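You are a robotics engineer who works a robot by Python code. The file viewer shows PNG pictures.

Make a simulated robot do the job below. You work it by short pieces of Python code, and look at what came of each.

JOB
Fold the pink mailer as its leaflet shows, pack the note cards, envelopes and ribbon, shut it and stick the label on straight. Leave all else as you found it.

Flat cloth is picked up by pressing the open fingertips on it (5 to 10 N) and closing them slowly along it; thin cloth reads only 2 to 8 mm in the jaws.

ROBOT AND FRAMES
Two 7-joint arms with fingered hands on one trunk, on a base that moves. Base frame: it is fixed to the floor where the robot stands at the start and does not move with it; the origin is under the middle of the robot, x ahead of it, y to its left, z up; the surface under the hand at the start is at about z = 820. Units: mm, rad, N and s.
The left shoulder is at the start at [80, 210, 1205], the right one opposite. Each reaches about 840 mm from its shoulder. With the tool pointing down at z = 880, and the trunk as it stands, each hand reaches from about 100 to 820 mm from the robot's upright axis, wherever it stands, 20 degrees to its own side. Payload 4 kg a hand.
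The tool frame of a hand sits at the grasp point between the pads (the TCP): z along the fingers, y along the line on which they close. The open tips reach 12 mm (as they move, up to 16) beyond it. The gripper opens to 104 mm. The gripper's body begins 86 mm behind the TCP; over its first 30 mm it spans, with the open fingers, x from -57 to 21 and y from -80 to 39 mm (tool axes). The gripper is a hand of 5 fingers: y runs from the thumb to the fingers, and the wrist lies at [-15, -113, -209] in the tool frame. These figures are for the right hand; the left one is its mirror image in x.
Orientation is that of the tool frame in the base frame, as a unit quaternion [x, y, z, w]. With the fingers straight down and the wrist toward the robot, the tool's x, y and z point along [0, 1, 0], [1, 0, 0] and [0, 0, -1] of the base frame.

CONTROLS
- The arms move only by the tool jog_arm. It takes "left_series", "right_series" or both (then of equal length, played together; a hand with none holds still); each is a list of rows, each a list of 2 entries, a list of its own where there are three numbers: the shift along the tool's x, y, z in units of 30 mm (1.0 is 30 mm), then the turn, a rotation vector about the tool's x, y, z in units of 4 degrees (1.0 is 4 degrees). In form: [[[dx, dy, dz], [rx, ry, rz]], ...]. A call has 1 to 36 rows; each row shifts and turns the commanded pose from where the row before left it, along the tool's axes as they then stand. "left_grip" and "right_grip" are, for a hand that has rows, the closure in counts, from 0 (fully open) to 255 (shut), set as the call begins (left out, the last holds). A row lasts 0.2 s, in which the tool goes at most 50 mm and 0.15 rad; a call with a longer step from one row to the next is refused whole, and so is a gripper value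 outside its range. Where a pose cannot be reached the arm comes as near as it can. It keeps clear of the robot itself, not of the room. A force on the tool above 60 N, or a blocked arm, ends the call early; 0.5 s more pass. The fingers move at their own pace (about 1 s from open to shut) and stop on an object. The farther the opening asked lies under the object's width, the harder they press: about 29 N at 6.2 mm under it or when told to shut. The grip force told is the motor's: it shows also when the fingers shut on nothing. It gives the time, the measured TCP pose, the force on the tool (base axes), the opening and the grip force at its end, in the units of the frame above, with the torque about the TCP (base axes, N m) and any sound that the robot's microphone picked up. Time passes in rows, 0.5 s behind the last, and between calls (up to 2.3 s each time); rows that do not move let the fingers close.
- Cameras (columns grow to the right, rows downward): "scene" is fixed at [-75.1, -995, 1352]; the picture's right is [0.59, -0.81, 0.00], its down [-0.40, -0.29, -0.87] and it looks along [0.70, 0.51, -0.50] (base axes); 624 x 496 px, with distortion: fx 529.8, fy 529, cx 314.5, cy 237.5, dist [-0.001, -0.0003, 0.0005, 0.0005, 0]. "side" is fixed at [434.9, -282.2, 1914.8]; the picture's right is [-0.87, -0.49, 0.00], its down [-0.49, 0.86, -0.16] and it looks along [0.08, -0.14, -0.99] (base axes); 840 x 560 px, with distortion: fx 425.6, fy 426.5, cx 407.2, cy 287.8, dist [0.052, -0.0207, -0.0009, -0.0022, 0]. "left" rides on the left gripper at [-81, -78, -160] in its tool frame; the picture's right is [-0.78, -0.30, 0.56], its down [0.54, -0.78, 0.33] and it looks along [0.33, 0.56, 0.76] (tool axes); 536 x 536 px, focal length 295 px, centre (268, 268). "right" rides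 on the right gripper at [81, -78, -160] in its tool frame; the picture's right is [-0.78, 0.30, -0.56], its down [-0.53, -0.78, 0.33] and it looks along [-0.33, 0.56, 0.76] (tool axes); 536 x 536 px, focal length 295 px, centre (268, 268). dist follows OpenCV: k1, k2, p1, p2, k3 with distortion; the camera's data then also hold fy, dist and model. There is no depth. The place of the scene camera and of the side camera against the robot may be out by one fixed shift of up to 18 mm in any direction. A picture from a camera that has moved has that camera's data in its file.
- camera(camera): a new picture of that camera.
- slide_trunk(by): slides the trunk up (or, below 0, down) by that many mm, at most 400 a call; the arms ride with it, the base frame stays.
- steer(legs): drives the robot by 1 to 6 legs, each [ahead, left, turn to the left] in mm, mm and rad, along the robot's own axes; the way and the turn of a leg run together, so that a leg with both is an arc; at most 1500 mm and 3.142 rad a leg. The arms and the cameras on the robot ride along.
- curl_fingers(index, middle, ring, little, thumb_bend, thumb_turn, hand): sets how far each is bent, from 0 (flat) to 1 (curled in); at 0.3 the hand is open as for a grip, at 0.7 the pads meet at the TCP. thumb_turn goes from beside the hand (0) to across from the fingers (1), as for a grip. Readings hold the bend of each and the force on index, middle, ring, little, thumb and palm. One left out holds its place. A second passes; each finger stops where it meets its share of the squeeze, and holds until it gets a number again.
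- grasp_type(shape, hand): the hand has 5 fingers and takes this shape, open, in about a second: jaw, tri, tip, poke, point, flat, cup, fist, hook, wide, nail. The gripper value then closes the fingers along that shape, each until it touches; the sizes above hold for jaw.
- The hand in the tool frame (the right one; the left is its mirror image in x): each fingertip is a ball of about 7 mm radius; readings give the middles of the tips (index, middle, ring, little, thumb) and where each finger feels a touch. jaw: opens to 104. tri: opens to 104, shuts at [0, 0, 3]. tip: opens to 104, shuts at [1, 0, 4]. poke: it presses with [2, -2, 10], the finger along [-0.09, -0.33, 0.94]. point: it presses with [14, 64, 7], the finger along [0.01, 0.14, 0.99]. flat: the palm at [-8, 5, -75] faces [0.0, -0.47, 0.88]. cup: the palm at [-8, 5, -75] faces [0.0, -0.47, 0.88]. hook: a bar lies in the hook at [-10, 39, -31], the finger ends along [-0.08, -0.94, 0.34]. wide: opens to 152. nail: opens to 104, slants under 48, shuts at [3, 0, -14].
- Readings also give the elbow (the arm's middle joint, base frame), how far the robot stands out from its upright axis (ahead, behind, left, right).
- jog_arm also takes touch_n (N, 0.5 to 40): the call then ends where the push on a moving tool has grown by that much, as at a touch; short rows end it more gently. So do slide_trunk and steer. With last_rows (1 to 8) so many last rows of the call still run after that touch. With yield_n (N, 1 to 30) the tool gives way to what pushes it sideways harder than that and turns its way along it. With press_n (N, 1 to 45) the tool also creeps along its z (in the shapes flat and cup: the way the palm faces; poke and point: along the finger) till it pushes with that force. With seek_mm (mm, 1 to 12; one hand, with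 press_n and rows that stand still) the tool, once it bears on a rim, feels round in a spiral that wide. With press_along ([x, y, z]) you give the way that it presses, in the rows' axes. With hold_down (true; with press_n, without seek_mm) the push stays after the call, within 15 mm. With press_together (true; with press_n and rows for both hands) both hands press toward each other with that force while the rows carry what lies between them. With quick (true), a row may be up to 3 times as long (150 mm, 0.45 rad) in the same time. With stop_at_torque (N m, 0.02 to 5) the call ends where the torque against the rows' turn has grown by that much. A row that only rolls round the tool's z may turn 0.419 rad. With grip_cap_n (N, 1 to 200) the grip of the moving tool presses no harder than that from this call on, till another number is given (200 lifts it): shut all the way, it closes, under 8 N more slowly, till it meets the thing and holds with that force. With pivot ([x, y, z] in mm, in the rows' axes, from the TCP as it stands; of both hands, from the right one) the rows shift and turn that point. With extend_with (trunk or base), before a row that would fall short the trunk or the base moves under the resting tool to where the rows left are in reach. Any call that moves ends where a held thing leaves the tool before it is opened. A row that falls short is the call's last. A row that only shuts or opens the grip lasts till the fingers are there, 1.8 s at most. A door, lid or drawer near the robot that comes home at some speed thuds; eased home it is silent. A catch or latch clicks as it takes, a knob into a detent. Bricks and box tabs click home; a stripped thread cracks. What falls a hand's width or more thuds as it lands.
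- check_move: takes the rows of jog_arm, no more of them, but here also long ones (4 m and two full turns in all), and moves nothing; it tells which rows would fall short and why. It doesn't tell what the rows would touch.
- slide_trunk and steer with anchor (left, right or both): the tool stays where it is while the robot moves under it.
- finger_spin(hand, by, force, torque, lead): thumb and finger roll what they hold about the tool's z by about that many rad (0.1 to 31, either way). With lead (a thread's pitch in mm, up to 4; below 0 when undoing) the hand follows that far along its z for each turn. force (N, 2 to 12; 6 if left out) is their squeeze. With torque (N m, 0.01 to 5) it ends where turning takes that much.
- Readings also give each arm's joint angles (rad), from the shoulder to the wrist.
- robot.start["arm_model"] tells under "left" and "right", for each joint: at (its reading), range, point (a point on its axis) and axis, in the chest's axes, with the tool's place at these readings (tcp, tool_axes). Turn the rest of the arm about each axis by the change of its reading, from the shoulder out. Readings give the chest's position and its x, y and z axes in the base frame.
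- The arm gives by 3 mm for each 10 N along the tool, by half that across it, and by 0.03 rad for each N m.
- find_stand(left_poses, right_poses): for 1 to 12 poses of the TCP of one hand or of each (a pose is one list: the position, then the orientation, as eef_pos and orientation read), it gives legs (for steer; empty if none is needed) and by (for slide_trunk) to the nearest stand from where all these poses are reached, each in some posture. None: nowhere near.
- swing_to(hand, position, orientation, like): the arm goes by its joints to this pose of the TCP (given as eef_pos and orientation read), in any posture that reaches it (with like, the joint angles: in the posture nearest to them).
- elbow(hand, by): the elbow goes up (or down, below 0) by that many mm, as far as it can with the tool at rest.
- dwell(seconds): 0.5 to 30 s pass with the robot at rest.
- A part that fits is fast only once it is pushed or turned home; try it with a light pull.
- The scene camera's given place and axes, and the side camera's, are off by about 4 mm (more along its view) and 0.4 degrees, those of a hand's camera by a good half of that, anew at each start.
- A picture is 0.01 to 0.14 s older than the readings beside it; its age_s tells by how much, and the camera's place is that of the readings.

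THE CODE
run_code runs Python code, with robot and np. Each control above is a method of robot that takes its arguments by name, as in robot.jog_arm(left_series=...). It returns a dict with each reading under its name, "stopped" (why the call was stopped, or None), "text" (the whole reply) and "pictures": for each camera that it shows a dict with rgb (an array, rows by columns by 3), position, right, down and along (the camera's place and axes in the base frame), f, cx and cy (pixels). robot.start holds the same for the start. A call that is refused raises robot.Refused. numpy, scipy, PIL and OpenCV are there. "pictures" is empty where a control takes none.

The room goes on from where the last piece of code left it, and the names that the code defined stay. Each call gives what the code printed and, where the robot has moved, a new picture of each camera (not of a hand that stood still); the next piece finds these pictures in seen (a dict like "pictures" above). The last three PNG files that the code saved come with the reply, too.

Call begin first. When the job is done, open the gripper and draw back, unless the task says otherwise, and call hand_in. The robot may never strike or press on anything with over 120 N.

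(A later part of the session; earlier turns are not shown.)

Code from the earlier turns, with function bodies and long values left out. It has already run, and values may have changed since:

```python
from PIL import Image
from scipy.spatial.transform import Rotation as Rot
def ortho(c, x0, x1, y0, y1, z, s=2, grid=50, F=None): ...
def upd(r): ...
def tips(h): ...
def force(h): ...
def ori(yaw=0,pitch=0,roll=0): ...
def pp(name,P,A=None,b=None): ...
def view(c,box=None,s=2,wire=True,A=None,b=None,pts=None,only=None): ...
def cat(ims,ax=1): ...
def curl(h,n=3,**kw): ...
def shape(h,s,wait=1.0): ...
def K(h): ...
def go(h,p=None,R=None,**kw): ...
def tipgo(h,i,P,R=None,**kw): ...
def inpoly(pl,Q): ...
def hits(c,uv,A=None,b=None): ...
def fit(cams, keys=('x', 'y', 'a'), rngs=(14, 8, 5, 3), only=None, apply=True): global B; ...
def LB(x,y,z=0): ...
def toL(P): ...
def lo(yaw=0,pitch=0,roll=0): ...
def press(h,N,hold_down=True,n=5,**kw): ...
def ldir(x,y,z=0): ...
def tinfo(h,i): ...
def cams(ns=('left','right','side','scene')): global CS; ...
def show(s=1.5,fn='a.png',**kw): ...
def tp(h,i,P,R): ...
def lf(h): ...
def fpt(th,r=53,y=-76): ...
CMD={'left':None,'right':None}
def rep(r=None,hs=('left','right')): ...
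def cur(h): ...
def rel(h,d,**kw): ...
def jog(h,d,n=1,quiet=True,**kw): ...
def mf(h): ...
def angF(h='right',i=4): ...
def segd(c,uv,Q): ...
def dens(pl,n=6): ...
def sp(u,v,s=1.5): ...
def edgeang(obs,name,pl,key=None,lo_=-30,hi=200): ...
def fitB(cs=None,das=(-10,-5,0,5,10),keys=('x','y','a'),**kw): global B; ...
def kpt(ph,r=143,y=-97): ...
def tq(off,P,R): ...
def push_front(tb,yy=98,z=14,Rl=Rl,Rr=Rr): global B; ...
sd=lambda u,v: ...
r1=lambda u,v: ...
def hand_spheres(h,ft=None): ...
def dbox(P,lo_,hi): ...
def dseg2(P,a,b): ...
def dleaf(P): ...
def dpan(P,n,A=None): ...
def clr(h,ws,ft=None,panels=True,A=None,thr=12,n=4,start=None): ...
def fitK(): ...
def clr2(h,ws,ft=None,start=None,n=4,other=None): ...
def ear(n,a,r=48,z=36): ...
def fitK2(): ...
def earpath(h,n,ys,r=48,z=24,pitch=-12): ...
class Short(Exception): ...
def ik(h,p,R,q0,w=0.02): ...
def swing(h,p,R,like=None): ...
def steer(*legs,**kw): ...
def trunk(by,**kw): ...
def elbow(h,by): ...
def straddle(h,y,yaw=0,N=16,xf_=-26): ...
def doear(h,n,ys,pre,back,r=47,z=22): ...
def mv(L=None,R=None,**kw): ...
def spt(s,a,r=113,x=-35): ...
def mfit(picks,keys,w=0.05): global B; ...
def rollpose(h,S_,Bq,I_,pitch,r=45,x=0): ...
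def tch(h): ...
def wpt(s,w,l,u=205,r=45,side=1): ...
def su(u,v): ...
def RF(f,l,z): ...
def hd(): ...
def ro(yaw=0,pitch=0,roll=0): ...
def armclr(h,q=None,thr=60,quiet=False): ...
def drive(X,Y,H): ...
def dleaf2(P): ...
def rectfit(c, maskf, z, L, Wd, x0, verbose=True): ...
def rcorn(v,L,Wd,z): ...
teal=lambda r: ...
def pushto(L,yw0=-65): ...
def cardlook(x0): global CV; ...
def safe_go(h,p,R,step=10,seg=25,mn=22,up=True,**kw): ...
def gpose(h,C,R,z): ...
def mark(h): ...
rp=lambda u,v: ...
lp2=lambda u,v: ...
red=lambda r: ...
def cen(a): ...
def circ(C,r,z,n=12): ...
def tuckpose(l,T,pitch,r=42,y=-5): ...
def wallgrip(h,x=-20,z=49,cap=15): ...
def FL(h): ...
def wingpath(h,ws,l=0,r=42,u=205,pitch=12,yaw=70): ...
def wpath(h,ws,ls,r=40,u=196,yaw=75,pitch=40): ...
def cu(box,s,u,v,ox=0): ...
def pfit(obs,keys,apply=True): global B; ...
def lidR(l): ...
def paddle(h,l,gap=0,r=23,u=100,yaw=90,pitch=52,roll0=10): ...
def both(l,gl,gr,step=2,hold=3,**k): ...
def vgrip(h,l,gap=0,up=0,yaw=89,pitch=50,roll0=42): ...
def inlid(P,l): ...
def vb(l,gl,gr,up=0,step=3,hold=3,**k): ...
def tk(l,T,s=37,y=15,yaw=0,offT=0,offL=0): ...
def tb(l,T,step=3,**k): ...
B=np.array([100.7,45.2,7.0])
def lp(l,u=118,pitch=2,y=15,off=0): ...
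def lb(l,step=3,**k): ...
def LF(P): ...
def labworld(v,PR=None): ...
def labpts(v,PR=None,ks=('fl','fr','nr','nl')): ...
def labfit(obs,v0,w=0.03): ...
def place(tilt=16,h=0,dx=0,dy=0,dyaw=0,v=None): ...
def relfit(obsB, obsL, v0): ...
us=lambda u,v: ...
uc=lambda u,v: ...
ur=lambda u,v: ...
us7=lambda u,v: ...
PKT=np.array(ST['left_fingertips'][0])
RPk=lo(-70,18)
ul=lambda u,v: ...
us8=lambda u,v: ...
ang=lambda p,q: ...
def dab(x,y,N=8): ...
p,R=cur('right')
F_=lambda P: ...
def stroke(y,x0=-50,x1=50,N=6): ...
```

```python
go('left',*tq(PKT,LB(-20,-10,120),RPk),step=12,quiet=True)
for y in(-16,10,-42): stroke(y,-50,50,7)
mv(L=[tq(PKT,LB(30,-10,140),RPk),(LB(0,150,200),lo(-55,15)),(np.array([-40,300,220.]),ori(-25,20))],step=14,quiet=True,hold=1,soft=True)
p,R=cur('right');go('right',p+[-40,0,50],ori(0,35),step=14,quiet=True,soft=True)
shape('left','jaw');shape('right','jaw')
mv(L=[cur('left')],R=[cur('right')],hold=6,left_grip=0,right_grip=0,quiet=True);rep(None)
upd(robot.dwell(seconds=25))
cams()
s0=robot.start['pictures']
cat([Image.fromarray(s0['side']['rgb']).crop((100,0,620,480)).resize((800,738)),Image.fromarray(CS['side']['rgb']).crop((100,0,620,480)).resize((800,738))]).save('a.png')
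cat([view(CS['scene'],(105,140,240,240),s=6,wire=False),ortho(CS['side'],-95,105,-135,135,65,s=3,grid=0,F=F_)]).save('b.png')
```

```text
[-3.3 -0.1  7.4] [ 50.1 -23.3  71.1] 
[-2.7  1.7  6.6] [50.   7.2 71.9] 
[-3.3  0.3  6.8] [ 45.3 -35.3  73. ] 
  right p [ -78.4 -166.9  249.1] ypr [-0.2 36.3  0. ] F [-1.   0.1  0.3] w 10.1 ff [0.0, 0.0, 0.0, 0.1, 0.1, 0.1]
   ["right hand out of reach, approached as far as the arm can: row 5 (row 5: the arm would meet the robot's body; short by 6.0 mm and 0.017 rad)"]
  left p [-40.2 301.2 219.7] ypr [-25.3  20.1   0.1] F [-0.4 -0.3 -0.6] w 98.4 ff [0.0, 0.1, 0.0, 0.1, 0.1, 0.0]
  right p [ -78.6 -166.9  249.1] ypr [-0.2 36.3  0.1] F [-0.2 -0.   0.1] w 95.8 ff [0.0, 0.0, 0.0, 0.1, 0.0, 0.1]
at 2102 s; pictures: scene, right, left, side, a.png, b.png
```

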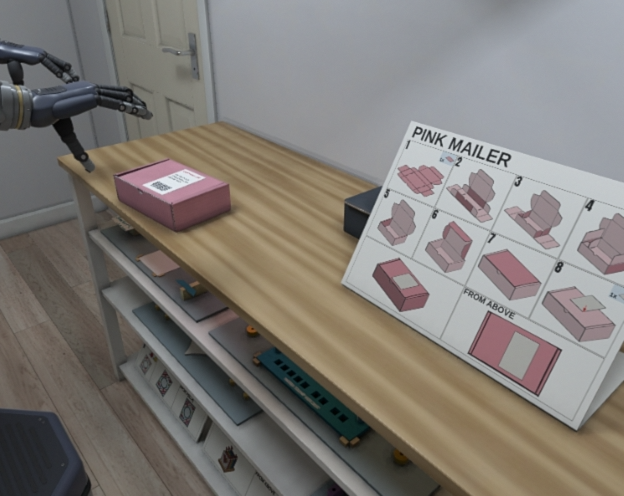

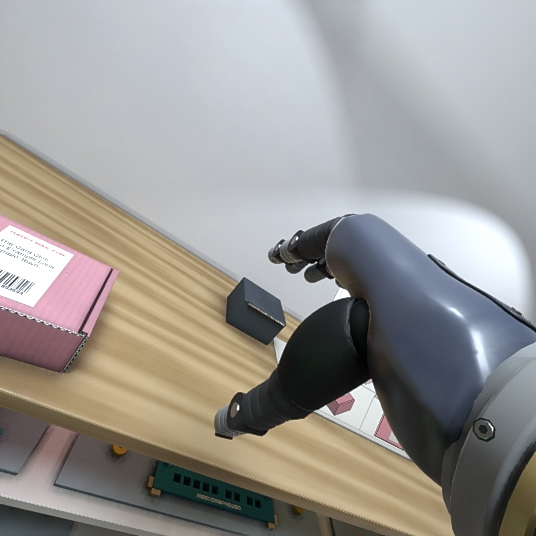

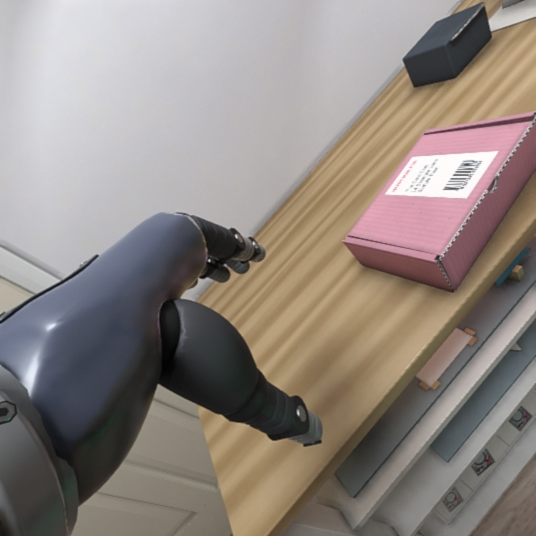

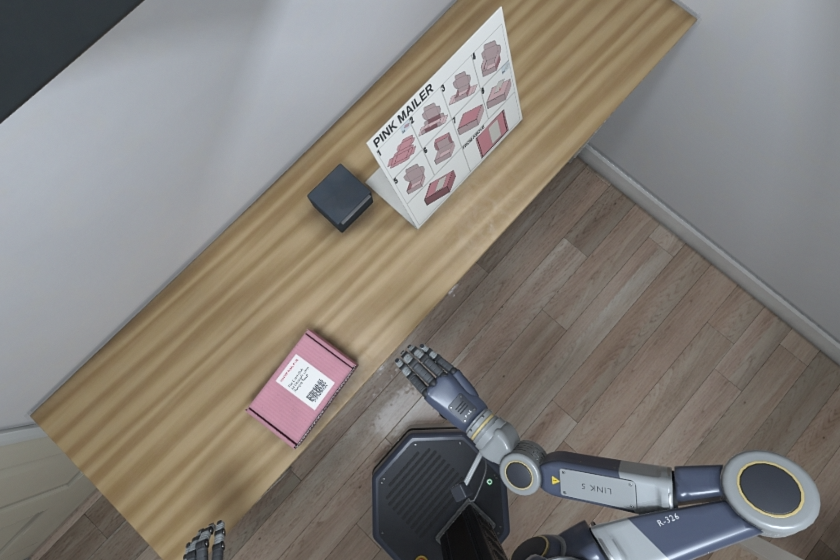

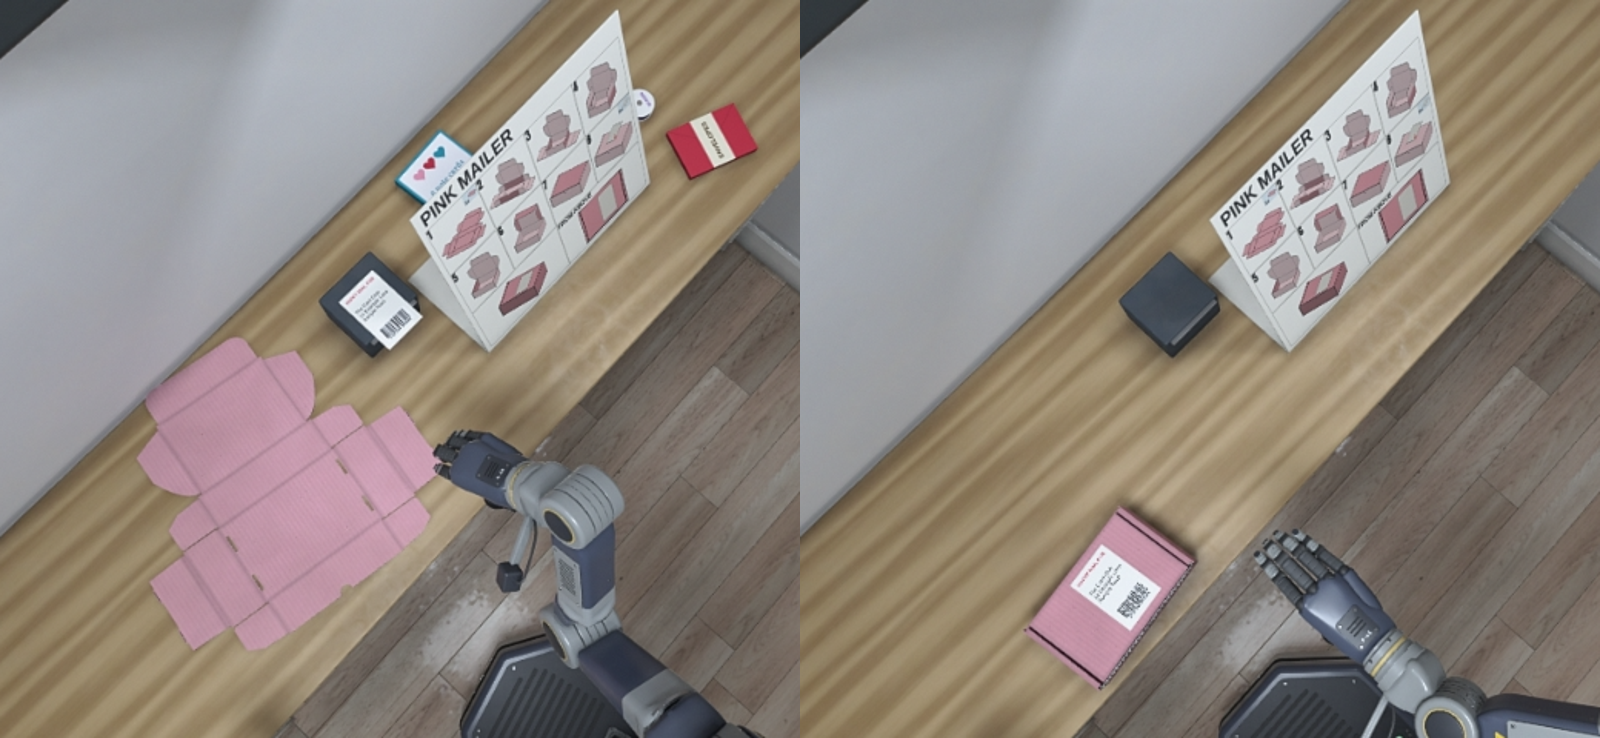

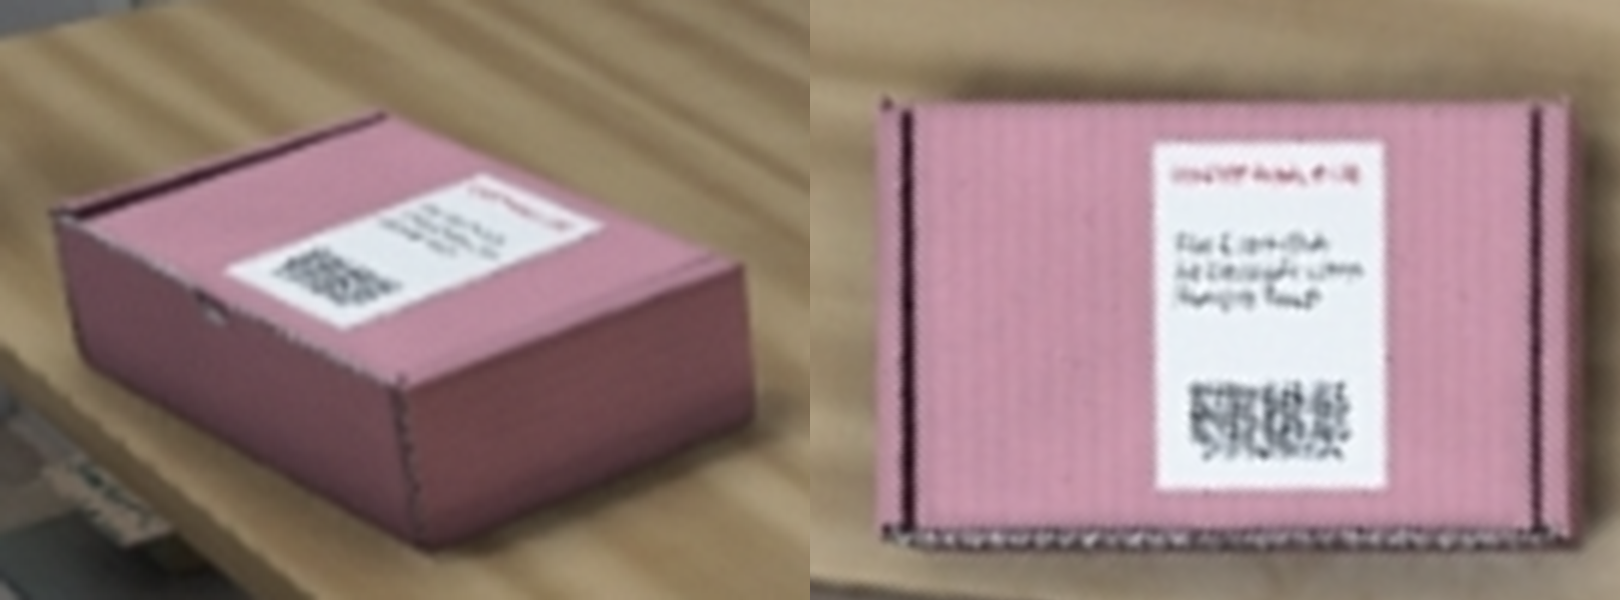

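Request:
hand_in()

```text
Handed in.
```

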